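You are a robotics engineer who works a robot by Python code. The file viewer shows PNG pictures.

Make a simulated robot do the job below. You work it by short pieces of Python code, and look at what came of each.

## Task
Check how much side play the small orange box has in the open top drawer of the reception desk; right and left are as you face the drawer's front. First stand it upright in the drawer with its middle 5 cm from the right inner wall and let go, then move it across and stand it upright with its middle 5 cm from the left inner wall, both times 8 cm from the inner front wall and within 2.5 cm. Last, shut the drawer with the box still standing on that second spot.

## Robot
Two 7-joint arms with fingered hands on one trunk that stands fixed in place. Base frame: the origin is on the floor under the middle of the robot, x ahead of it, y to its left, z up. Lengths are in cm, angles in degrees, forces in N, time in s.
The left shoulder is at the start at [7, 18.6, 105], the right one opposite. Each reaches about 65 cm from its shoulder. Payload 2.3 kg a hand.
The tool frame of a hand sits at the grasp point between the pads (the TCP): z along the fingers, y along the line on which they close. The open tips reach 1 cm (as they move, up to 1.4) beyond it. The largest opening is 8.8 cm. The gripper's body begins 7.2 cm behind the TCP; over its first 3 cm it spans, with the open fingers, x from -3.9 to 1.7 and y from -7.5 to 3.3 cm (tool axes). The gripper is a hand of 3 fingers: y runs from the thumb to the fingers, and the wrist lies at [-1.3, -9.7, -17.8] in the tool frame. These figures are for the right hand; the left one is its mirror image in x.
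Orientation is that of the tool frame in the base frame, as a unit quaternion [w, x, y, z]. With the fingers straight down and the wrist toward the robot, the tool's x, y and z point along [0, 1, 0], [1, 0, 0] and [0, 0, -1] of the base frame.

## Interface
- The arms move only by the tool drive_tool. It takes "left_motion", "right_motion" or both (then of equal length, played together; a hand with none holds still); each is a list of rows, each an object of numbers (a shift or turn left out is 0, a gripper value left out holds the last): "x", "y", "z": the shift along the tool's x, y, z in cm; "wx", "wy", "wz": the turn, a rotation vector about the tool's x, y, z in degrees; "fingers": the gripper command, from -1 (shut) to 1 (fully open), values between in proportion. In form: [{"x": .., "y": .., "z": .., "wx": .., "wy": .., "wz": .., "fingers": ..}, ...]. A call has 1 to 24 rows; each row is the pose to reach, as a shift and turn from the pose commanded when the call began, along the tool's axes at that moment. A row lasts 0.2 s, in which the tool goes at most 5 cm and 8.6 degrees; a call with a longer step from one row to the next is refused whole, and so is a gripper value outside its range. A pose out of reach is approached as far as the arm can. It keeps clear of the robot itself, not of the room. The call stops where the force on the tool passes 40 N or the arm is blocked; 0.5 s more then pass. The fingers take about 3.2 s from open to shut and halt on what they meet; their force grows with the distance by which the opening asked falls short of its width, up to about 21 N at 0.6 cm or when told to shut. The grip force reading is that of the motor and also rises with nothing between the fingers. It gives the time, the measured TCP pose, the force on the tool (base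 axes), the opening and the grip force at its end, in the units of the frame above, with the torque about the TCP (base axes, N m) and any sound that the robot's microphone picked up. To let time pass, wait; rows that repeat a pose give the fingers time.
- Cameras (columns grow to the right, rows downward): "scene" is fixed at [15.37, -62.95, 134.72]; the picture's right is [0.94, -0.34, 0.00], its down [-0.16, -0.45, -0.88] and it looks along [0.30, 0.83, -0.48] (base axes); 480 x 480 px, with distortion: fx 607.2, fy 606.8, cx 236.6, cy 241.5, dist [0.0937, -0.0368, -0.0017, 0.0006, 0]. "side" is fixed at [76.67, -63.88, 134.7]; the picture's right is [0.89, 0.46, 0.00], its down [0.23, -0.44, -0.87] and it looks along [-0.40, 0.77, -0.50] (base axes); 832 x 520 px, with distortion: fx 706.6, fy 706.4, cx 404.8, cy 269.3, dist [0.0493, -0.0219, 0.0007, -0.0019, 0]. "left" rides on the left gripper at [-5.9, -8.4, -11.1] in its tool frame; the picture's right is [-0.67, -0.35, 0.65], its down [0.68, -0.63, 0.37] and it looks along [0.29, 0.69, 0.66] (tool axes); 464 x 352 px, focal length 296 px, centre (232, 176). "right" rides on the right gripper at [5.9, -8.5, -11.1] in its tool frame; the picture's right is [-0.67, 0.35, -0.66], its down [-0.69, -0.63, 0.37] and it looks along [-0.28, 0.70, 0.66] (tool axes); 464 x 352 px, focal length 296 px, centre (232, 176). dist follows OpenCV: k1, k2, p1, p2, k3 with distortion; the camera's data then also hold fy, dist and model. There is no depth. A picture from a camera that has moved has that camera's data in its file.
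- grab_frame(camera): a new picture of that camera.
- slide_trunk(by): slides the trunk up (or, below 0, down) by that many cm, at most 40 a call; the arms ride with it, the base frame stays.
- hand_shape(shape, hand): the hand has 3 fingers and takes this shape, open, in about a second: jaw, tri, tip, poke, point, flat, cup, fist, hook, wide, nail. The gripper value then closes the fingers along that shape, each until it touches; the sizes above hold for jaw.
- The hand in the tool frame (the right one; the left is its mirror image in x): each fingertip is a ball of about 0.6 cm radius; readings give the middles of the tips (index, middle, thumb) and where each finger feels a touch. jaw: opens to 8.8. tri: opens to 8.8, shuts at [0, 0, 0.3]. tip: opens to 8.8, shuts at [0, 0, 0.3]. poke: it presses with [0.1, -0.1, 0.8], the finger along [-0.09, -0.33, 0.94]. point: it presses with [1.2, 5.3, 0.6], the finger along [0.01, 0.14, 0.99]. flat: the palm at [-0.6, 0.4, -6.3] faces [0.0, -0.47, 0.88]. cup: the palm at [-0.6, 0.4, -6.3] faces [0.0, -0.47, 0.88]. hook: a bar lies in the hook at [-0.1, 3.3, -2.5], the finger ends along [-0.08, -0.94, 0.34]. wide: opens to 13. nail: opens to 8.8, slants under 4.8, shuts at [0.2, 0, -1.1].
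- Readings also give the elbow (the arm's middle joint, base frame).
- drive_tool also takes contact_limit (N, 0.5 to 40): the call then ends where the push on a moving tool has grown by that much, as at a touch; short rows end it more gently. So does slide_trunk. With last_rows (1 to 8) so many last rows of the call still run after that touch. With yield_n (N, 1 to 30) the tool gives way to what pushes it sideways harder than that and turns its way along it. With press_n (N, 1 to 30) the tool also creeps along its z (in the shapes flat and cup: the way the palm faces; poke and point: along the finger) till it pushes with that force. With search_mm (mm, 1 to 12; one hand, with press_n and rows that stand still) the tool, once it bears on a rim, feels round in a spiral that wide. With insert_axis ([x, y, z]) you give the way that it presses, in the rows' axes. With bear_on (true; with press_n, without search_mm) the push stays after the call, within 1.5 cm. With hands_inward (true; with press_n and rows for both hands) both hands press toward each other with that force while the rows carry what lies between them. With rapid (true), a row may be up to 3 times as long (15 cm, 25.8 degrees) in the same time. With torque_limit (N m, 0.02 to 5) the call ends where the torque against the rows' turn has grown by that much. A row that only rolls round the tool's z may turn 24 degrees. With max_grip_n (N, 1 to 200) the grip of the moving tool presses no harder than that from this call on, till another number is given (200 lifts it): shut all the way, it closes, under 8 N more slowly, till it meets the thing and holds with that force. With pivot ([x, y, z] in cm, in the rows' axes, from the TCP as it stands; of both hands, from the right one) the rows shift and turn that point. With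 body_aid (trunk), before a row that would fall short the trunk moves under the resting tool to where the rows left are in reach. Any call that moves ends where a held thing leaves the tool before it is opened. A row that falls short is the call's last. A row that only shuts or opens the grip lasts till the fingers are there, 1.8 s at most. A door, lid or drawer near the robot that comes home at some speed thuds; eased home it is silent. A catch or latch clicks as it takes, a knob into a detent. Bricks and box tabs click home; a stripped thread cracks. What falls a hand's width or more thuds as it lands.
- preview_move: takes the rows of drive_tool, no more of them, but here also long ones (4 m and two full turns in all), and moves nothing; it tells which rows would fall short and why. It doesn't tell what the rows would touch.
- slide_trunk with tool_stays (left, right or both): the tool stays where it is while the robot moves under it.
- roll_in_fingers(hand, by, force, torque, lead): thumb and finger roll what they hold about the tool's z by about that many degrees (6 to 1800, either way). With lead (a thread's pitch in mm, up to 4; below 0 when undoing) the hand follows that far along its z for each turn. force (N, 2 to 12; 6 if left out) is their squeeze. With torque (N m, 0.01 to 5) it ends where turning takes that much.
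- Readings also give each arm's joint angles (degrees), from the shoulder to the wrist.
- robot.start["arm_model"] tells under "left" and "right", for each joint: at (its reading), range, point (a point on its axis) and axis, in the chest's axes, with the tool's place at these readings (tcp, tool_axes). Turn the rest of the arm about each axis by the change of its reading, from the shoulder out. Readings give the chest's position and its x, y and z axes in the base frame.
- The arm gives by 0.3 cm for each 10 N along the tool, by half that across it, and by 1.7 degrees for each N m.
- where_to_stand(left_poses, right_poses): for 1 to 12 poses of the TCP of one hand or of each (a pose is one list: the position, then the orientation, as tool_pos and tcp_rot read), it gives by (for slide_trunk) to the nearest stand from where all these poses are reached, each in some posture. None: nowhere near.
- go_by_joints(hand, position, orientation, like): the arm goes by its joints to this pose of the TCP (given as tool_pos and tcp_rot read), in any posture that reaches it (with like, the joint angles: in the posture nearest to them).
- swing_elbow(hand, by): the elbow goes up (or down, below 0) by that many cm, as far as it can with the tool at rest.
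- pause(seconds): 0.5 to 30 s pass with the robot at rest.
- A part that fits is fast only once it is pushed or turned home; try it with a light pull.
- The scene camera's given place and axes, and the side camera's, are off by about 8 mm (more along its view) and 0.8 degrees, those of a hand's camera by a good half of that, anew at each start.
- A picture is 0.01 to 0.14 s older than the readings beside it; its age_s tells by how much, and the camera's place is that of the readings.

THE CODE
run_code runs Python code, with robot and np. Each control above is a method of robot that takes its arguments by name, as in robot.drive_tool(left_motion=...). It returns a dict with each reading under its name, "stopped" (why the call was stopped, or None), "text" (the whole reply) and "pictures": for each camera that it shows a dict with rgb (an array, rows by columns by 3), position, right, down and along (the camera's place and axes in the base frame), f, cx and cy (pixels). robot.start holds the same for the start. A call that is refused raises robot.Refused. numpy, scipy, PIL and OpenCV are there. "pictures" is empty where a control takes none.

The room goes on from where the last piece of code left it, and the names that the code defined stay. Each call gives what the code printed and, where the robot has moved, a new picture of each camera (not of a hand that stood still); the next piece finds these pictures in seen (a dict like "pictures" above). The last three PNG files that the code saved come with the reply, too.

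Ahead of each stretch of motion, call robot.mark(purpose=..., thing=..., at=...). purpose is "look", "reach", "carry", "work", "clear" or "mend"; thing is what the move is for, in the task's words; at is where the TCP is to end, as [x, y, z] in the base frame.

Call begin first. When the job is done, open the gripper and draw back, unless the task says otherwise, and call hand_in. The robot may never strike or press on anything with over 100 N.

Request:
begin()

```text
The code runs in /workdir/runs/start0.
clock: 0.0
left_tool_pos: [34.64, 27.94, 97.44]
left_tcp_rot: [0.0, 0.707, 0.707, 0.0]
left_wrist_force: [0.0, 0.3, -0.1]
left_wrist_torque: [0.02, 0.01, 0.01]
left_finger_gap: 8.72
left_finger_force: 0.0
left_shape: jaw
left_fingertips: [[-0.54, 4.89, 0.21], [0.94, 4.96, 0.32], [-0.07, -5.02, 0.11]]
left_joint angles: [169.5, -11.0, -40.2, 129.9, -109.0, 37.5, 89.9]
left_elbow: [12.74, 15.5, 127.05]
right_tool_pos: [45.31, -11.21, 104.16]
right_tcp_rot: [0.0, 0.707, 0.707, -0.001]
right_wrist_force: [-0.1, -0.5, -0.1]
right_wrist_torque: [-0.01, -0.01, -0.02]
right_finger_gap: 8.78
right_finger_force: 0.0
right_shape: jaw
right_fingertips: [[0.54, 4.94, 0.12], [-0.91, 4.94, 0.4], [0.03, -4.98, 0.09]]
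right_joint angles: [163.2, 4.6, 19.9, 93.3, -30.5, -39.0, 33.1]
right_elbow: [15.66, -19.81, 126.06]
trunk travel left (down, up): [-60.8, 23.2]
chest position: [0.41, 0.15, 104.96]
chest axes: [[1.0, 0.0004, -0.0037], [-0.0004, 1.0, -0.0006], [0.0037, 0.0006, 1.0]]
at 0 s; pictures: scene, right, left, side
```

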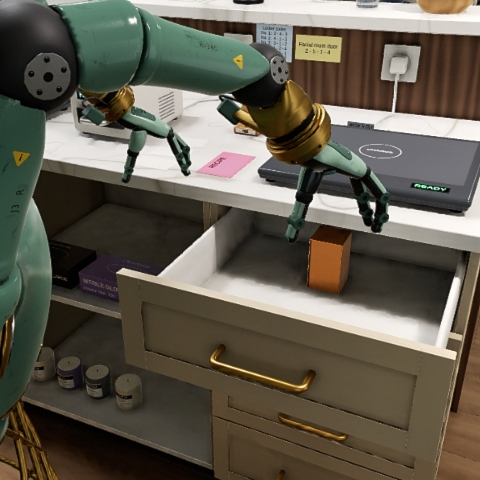

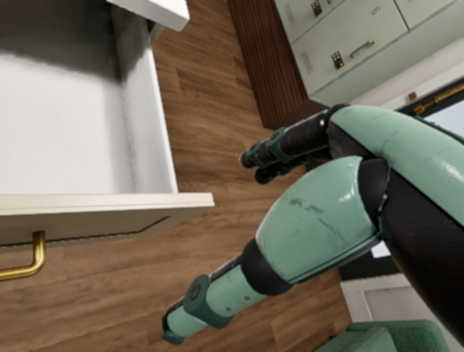

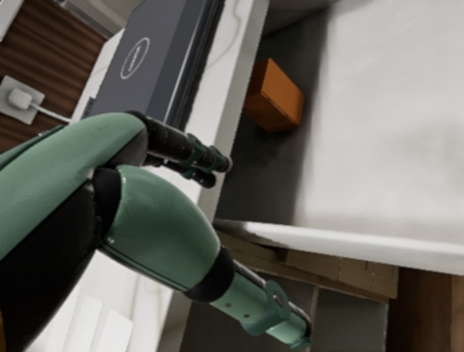

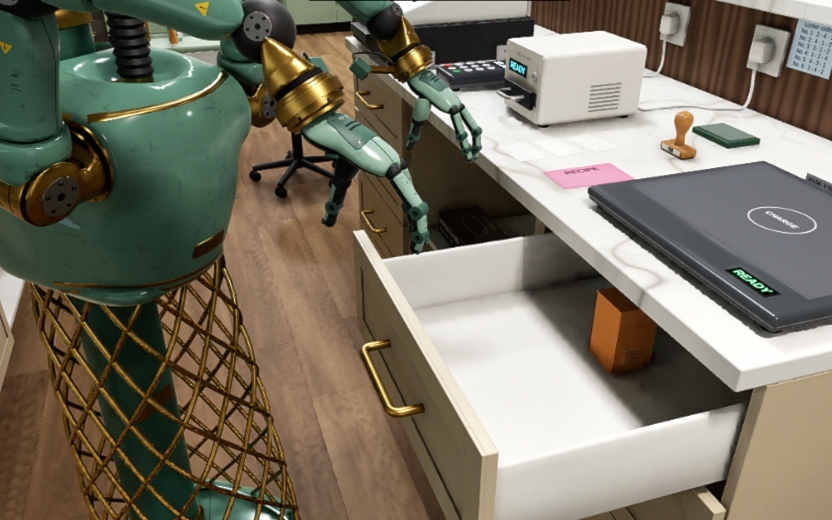

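```python
import numpy as np, cv2, json
from PIL import Image
s=robot.start
print(s.keys())
for k,p in s['pictures'].items():
    print(k,{a:(b if a!='rgb' else b.shape) for a,b in p.items()})
print(json.dumps(s['arm_model'],default=str))
def up(p,name,f=2,box=None):
    im=Image.fromarray(p['rgb'])
    if box: im=im.crop(box)
    im=im.resize((int(im.width*f),int(im.height*f)),Image.BICUBIC); im.save(name)
P=s['pictures']
up(P['scene'],'scene.png',2.5)
up(P['side'],'side.png',2)
up(P['left'],'left.png',2.5)
```

```text
dict_keys(['stopped', 'text', 'clock', 'left_tool_pos', 'left_tcp_rot', 'left_wrist_force', 'left_wrist_torque', 'left_finger_gap', 'left_finger_force', 'left_shape', 'left_fingertips', 'left_joint angles', 'left_elbow', 'right_tool_pos', 'right_tcp_rot', 'right_wrist_force', 'right_wrist_torque', 'right_finger_gap', 'right_finger_force', 'right_shape', 'right_fingertips', 'right_joint angles', 'right_elbow', 'trunk travel left (down, up)', 'chest position', 'chest axes', 'pictures', 'arm_model'])
scene {'position': array([ 15.37, -62.95, 134.72]), 'right': array([ 0.9386, -0.3449,  0.    ]), 'down': array([-0.1641, -0.4467, -0.8795]), 'along': array([ 0.3034,  0.8255, -0.4759]), 'f': 607.2, 'cx': 236.6, 'cy': 241.5, 'fy': 606.8, 'dist': array([ 0.0937, -0.0368, -0.0017,  0.0006,  0.    ]), 'model': 'radial', 'age_s': 0.022, 'rgb': (480, 480, 3)}
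right {'position': array([ 37.13,  -5.27, 115.31]), 'right': array([ 0.3508, -0.6699,  0.6544]), 'down': array([-0.6295, -0.686 , -0.3649]), 'along': array([ 0.6934, -0.2839, -0.6623]), 'f': 296.0, 'cx': 232.0, 'cy': 176.0, 'age_s': 0.033, 'rgb': (352, 464, 3)}
left {'position': array([ 26.05,  22.01, 108.67]), 'right': array([-0.3478, -0.67  , -0.6558]), 'down': array([-0.6298,  0.6852, -0.366 ]), 'along': array([ 0.6945,  0.2857, -0.6602]), 'f': 296.0, 'cx': 232.0, 'cy': 176.0, 'age_s': 0.046, 'rgb': (352, 464, 3)}
side {'position': array([ 76.67, -63.88, 134.7 ]), 'right': array([0.8877, 0.4603, 0.    ]), 'down': array([ 0.2289, -0.4415, -0.8676]), 'along': array([-0.3994,  0.7702, -0.4973]), 'f': 706.6, 'cx': 404.8, 'cy': 269.3, 'fy': 706.4, 'dist': array([ 0.0493, -0.0219,  0.0007, -0.0019,  0.    ]), 'model': 'radial', 'age_s': 0.021, 'rgb': (520, 832, 3)}
{"left": {"at": [169.51, -10.98, -40.23, 129.92, -109.01, 37.47, 89.88], "range": [[-66.0, 170.0], [-23.0, 147.0], [-147.0, 147.0], [2.0, 144.0], [-164.0, 164.0], [-115.0, 115.0], [-172.0, 172.0]], "point": [[6.61, 13.16, 0.0], [6.61, 18.53, 0.01], [7.82, 17.22, 6.64], [12.4, 15.62, 22.07], [17.1, 20.34, 19.49], [24.0, 29.08, 10.43], [27.34, 29.09, 6.06]], "axis": [[0.0, -1.0, -0.0006], [-0.984, -0.0001, 0.1784], [-0.1751, 0.191, -0.9658], [-0.6096, 0.7493, 0.2587], [-0.4806, -0.6089, 0.6311], [-0.7946, -0.0021, -0.6071], [-0.6071, -0.0007, 0.7946]], "slides": [false, false, false, false, false, false, false], "tcp": [33.81, 27.83, -7.29], "tool_axes": [[-0.0004, 1.0, 0.0006], [1.0, 0.0004, 0.0066], [0.0066, 0.0006, -1.0]]}, "right": {"at": [163.23, 4.58, 19.93, 93.34, -30.48, -39.03, 33.06], "range": [[-66.0, 170.0], [-23.0, 147.0], [-147.0, 147.0], [2.0, 144.0], [-164.0, 164.0], [-115.0, 115.0], [-172.0, 172.0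]], "point": [[6.61, -13.28, -0.01], [6.61, -18.65, -0.01], [8.56, -19.21, 6.54], [15.21, -19.71, 21.29], [22.0, -17.52, 21.45], [34.79, -12.58, 17.18], [38.13, -12.58, 12.81]], "axis": [[0.0, -1.0, -0.0006], [0.9585, 0.0002, -0.2849], [0.284, -0.0803, 0.9554], [-0.3054, 0.937, 0.1696], [0.8908, 0.3441, -0.2969], [0.4339, -0.8381, 0.3306], [0.6069, 0.0007, -0.7948]], "slides": [false, false, false, false, false, false, false], "tcp": [44.59, -11.3, -0.54], "tool_axes": [[-0.0005, 1.0, 0.0006], [1.0, 0.0005, 0.0064], [0.0064, 0.0006, -1.0]]}}
at 0 s; pictures: scene.png, side.png, left.png
```

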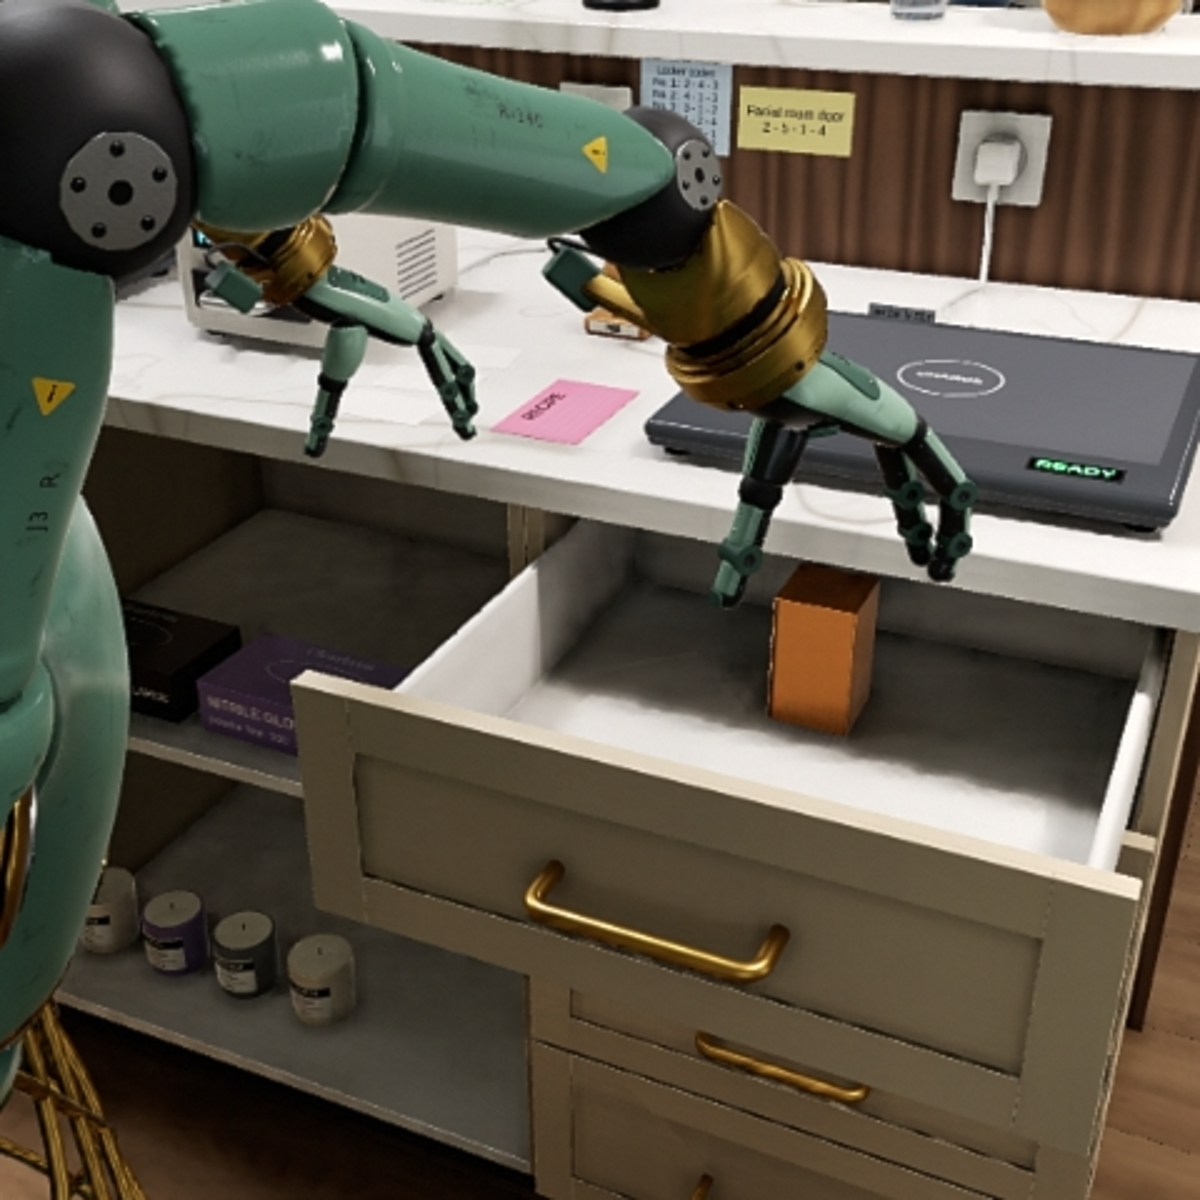

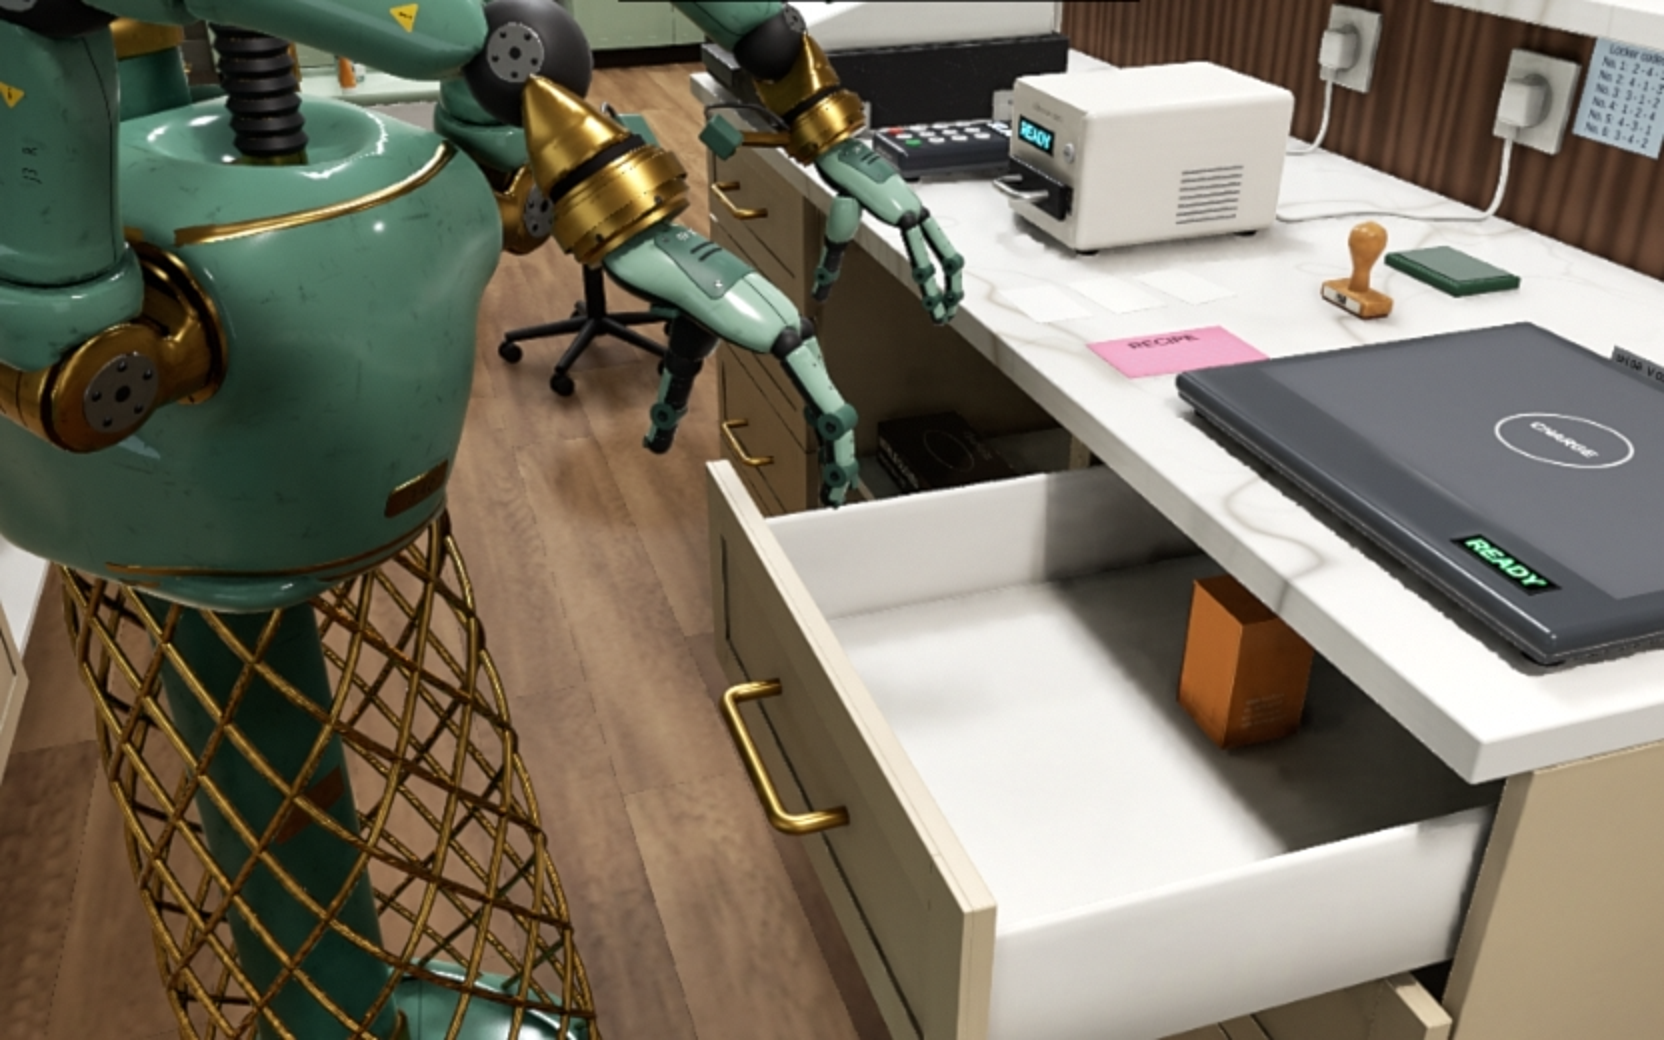

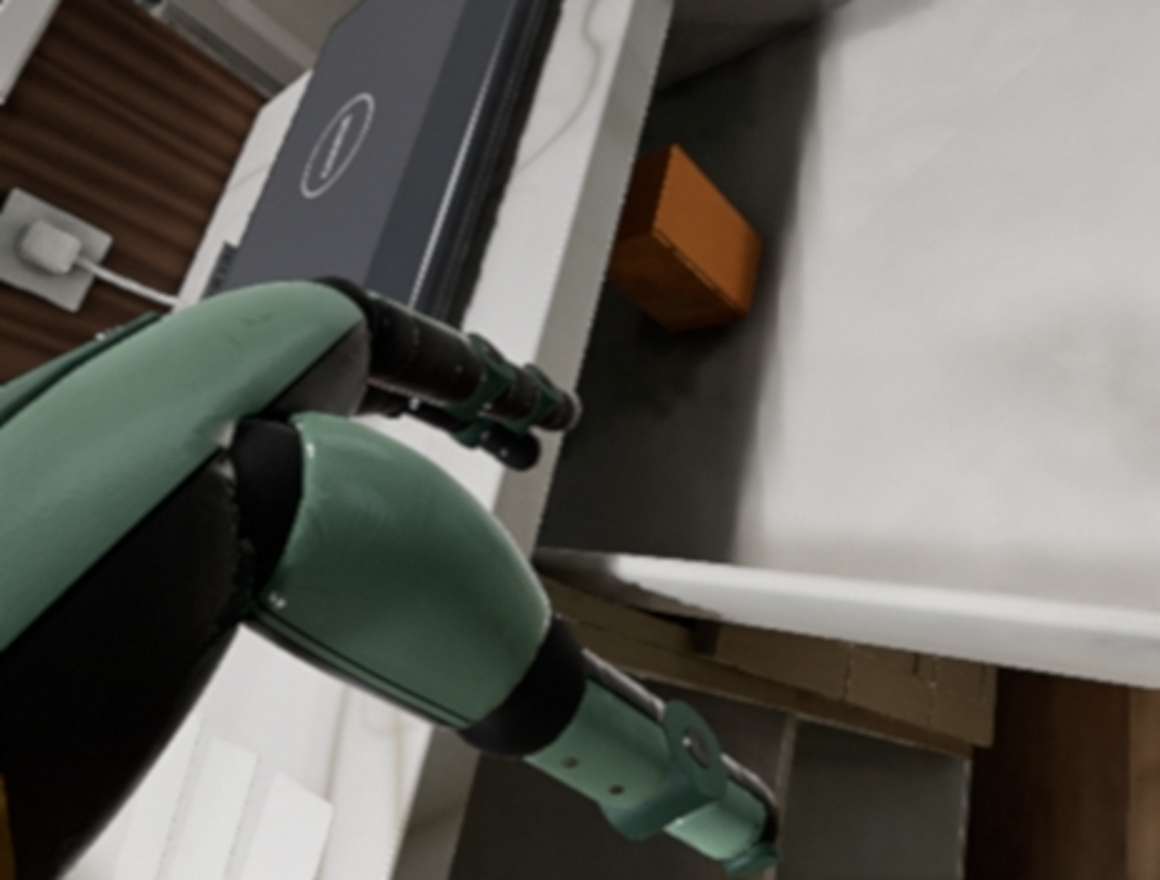

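```python
from PIL import ImageDraw
def crop(p,name,box,f=6,step=10,gain=1.0,gamma=1.0):
    a=p['rgb'].astype(float)/255
    a=np.clip(a*gain,0,1)**gamma
    im=Image.fromarray((a*255).astype(np.uint8)).crop(box)
    im=im.resize((im.width*f,im.height*f),Image.BICUBIC)
    d=ImageDraw.Draw(im)
    x0,y0,x1,y1=box
    for x in range((x0//step+1)*step,x1,step):
        X=(x-x0+0.5)*f
        d.line([X,0,X,8],fill=(0,255,255)); d.text((X+2,8),str(x),fill=(0,255,255))
        for y in range((y0//step+1)*step,y1,step):
            Y=(y-y0+0.5)*f
            d.point([(X,Y),(X+1,Y),(X-1,Y),(X,Y+1),(X,Y-1)],fill=(0,255,255))
    for y in range((y0//step+1)*step,y1,step):
        Y=(y-y0+0.5)*f
        d.line([0,Y,8,Y],fill=(0,255,255)); d.text((10,Y-4),str(y),fill=(0,255,255))
    im.save(name)
crop(P['scene'],'a.png',(285,205,385,305),10,gamma=0.7)
crop(P['side'],'b.png',(570,275,680,385),9,gamma=0.7)
crop(P['left'],'c.png',(225,45,325,145),10,gamma=0.7)
```

```text
at 0 s; pictures: a.png, b.png, c.png
```

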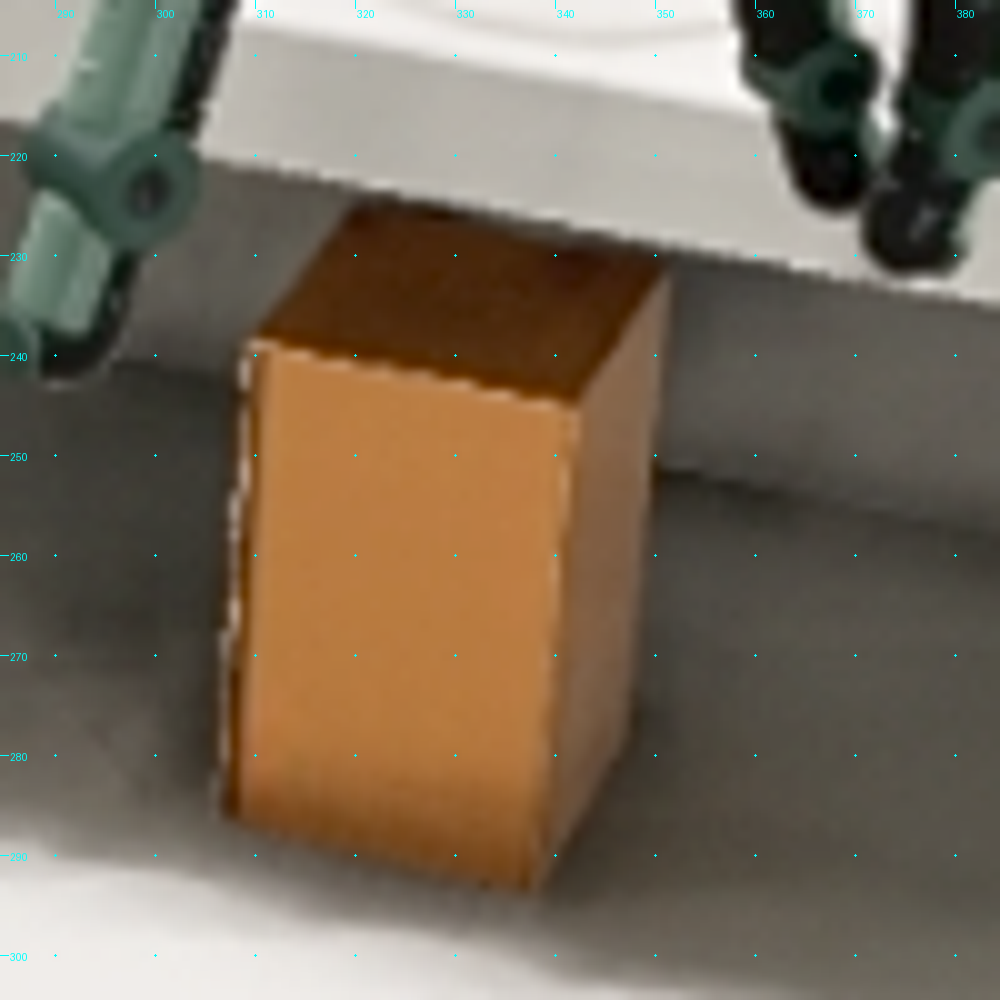

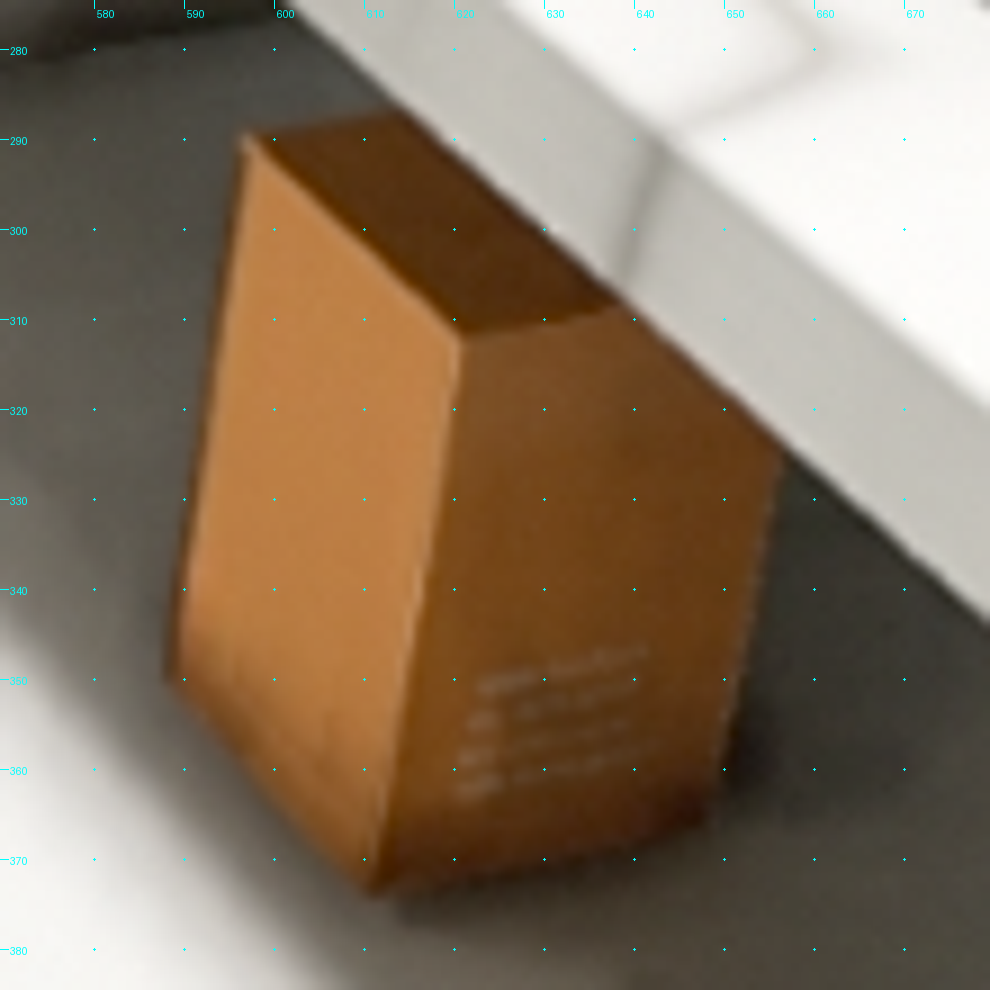

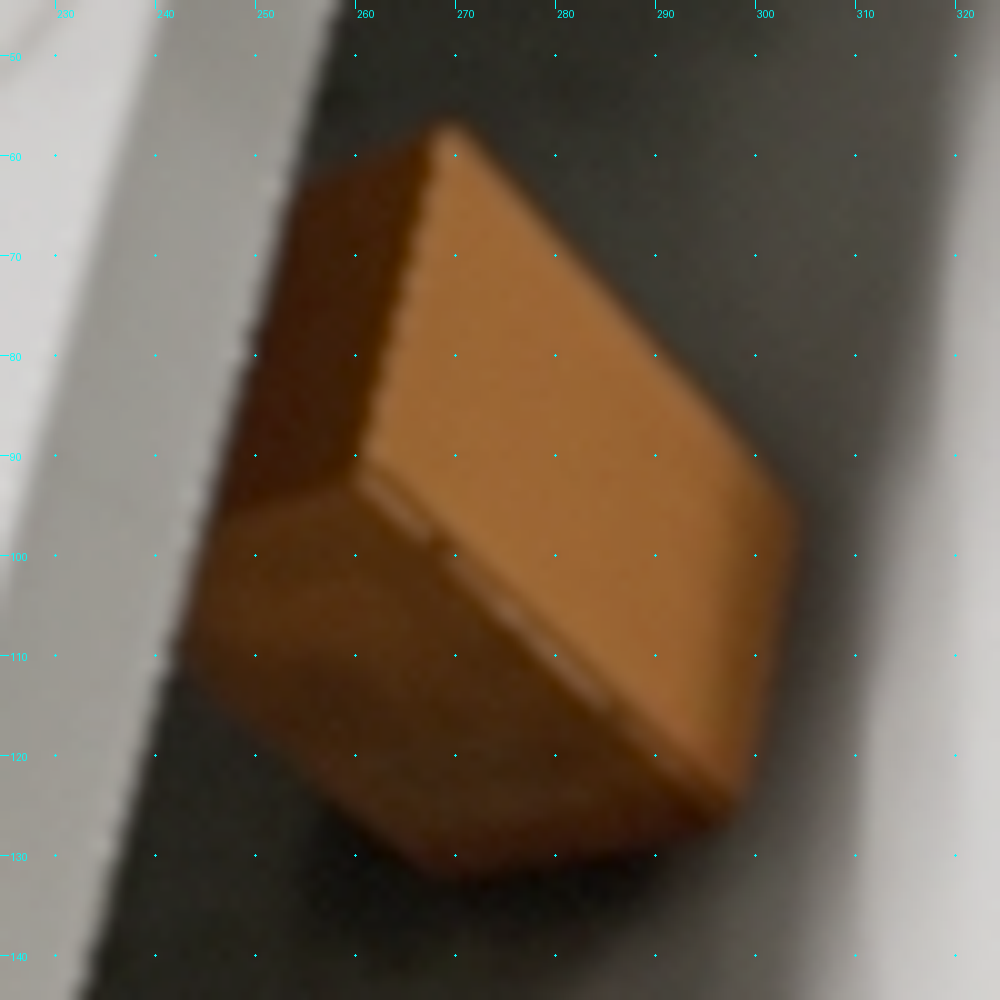

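```python
crop(P['scene'],'a.png',(105,195,265,375),6)
crop(P['scene'],'b.png',(380,225,480,385),7)
crop(P['scene'],'c.png',(195,330,365,450),7)
```

```text
at 0 s; pictures: a.png, b.png, c.png
```

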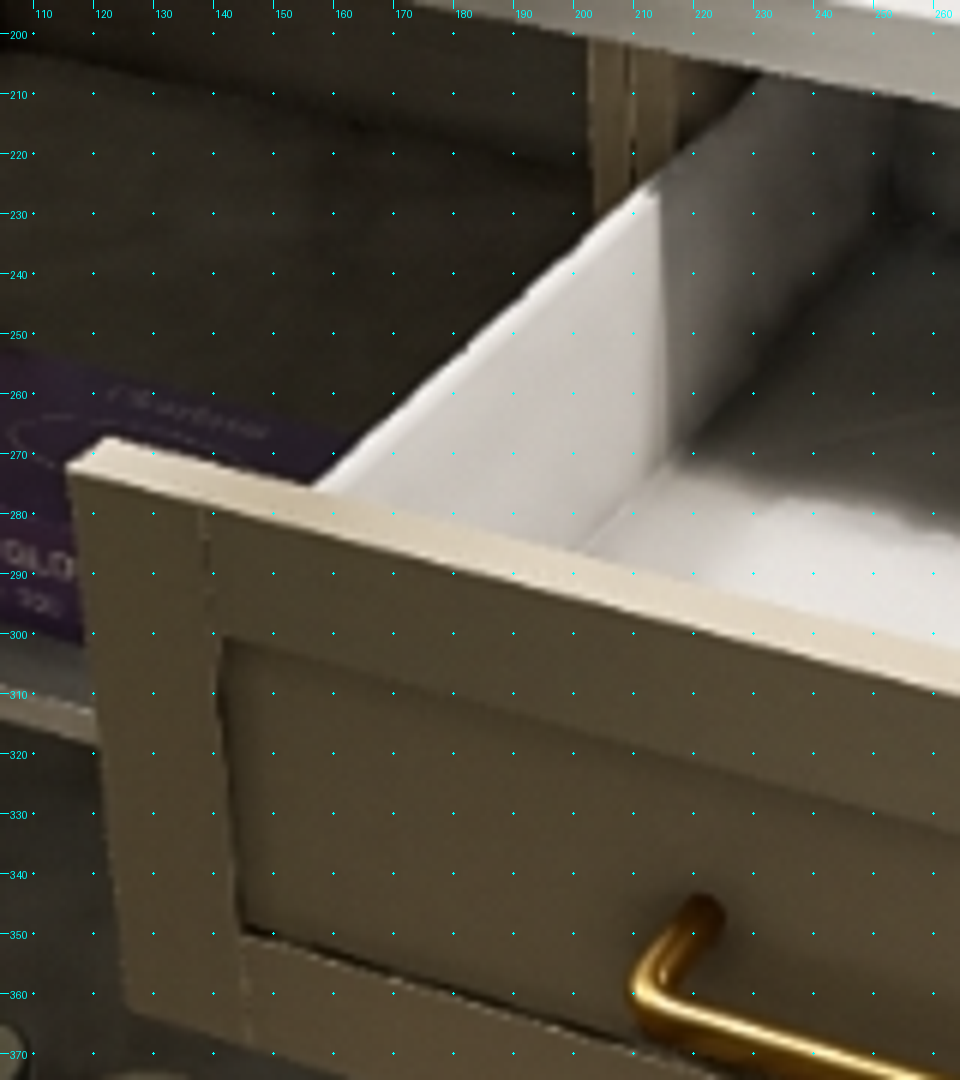

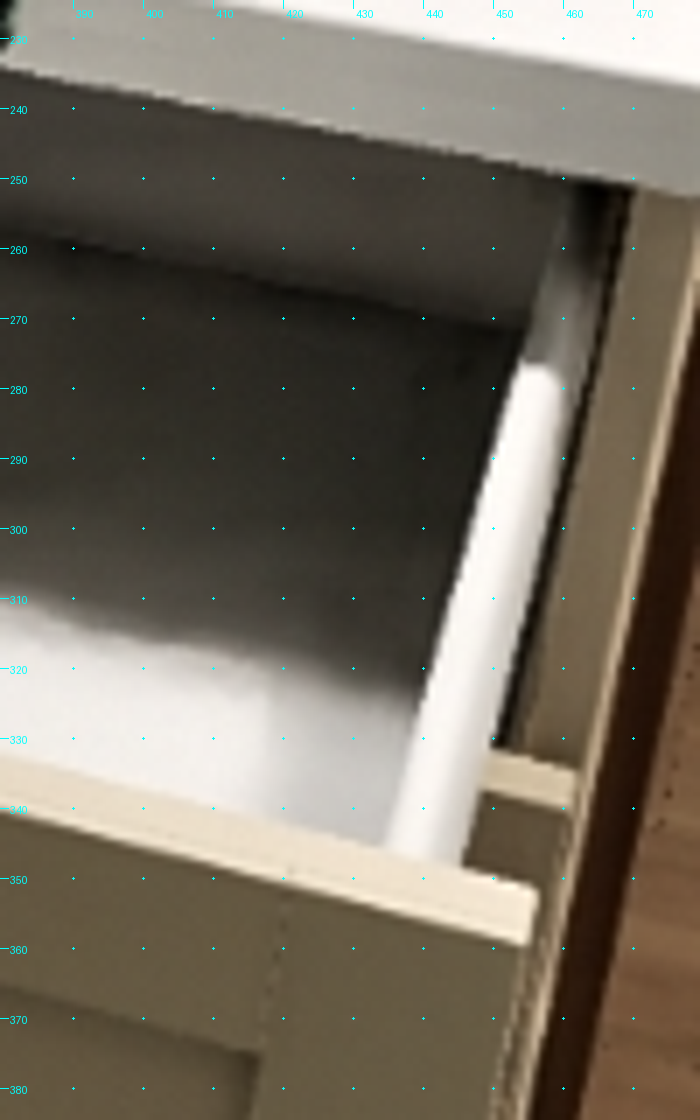

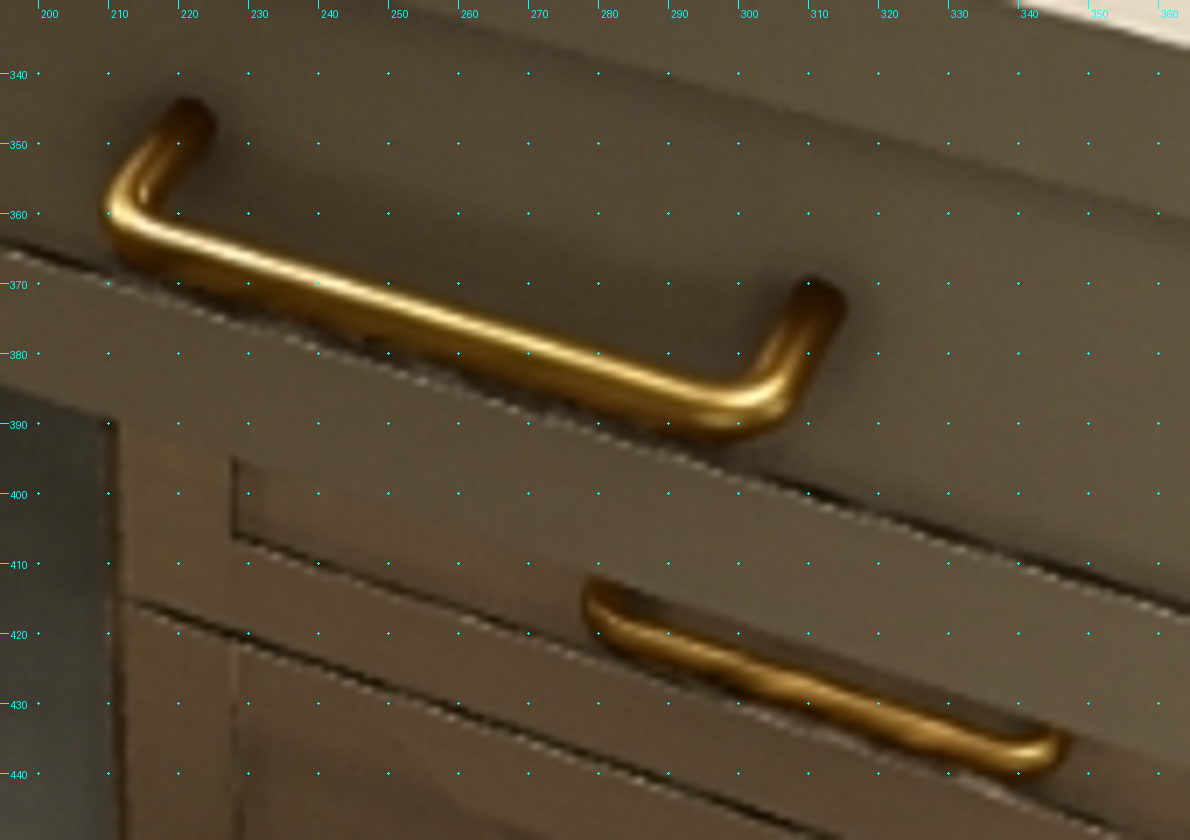

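```python
crop(P['side'],'a.png',(340,215,460,335),9)
crop(P['side'],'b.png',(345,325,525,520),6)
crop(P['side'],'c.png',(672,345,832,520),6)
```

```text
at 0 s; pictures: a.png, b.png, c.png
```

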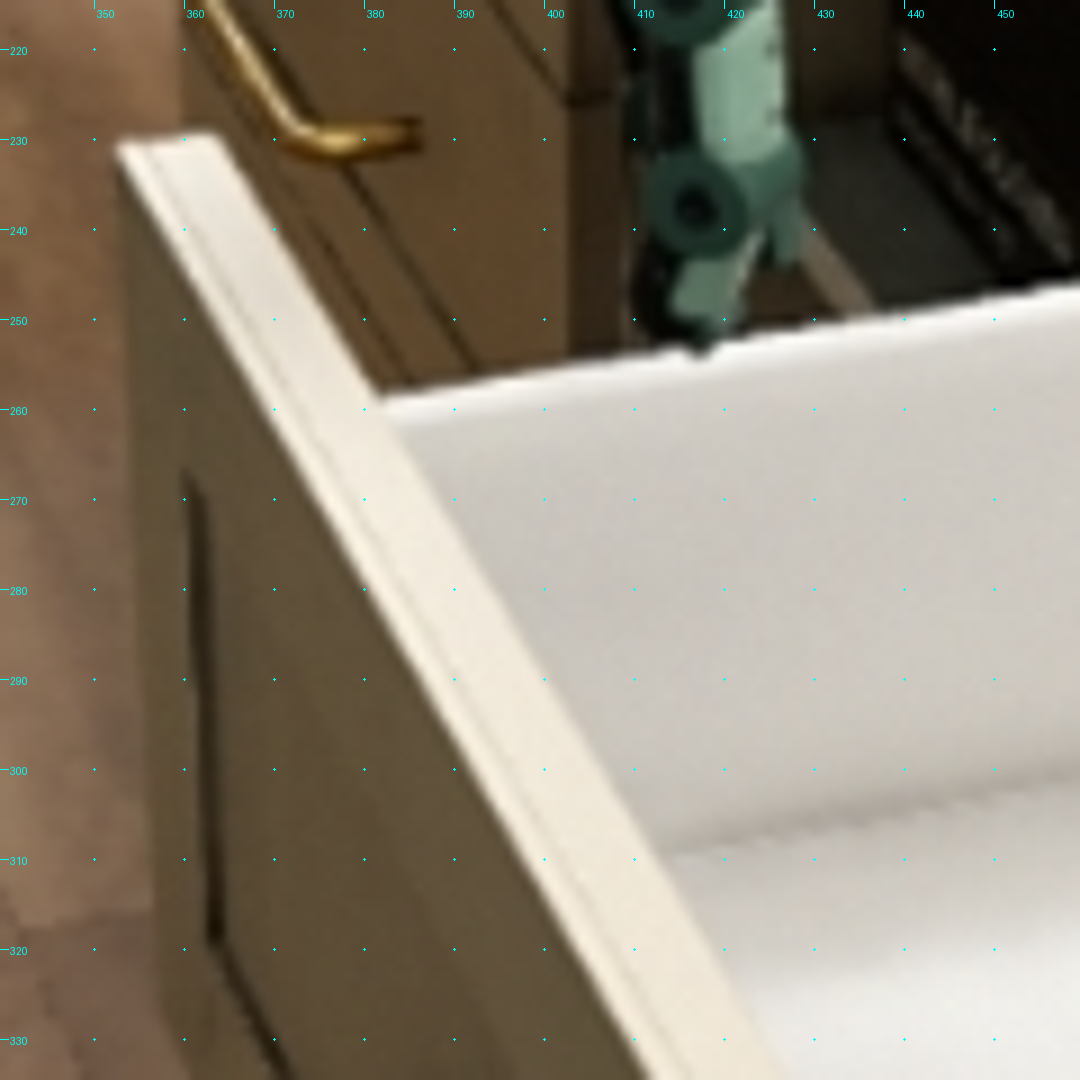

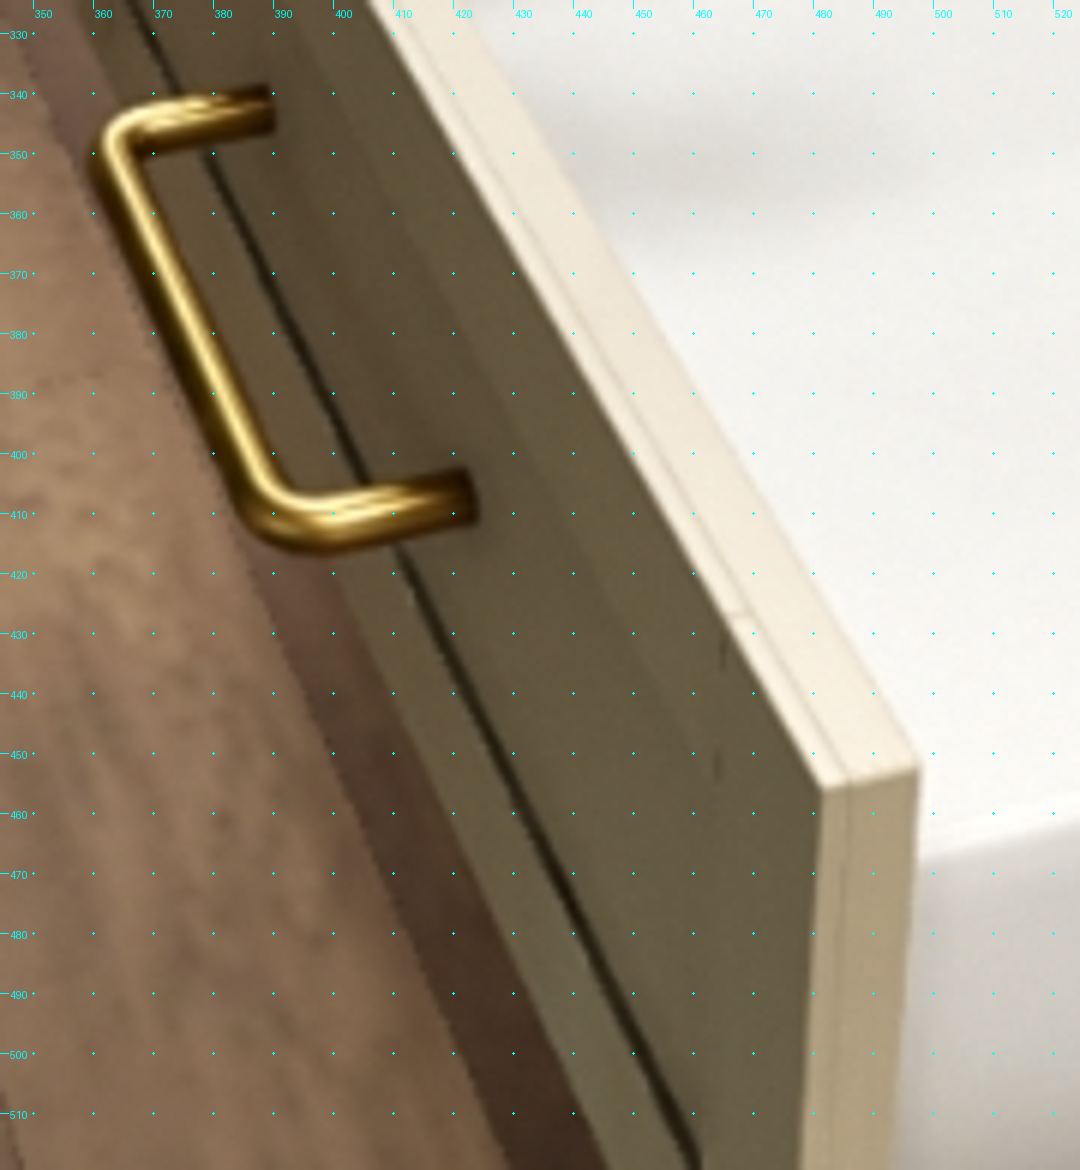

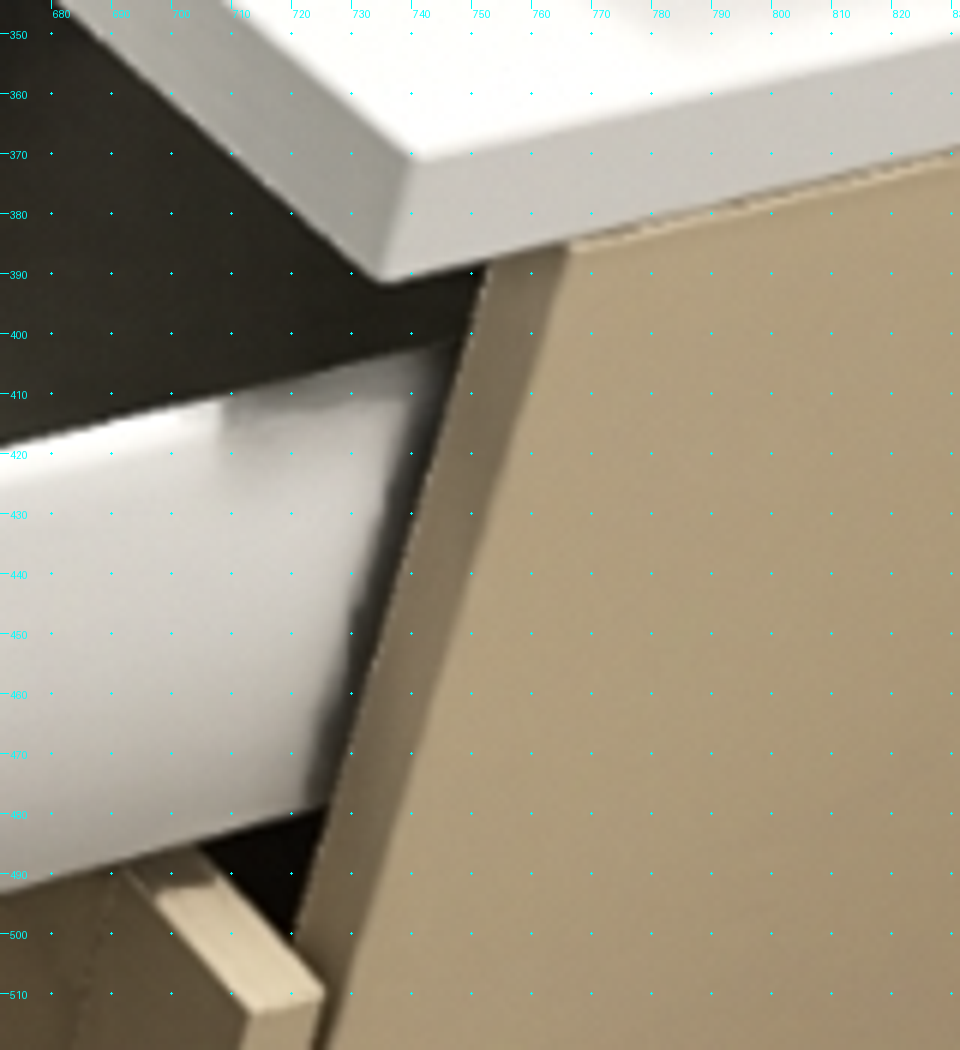

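```python
crop(P['right'],'a.png',(0,0,240,150),6)
crop(P['right'],'b.png',(0,150,240,300),6)
crop(P['left'],'c.png',(194,190,464,352),5)
```

```text
at 0 s; pictures: a.png, b.png, c.png
```

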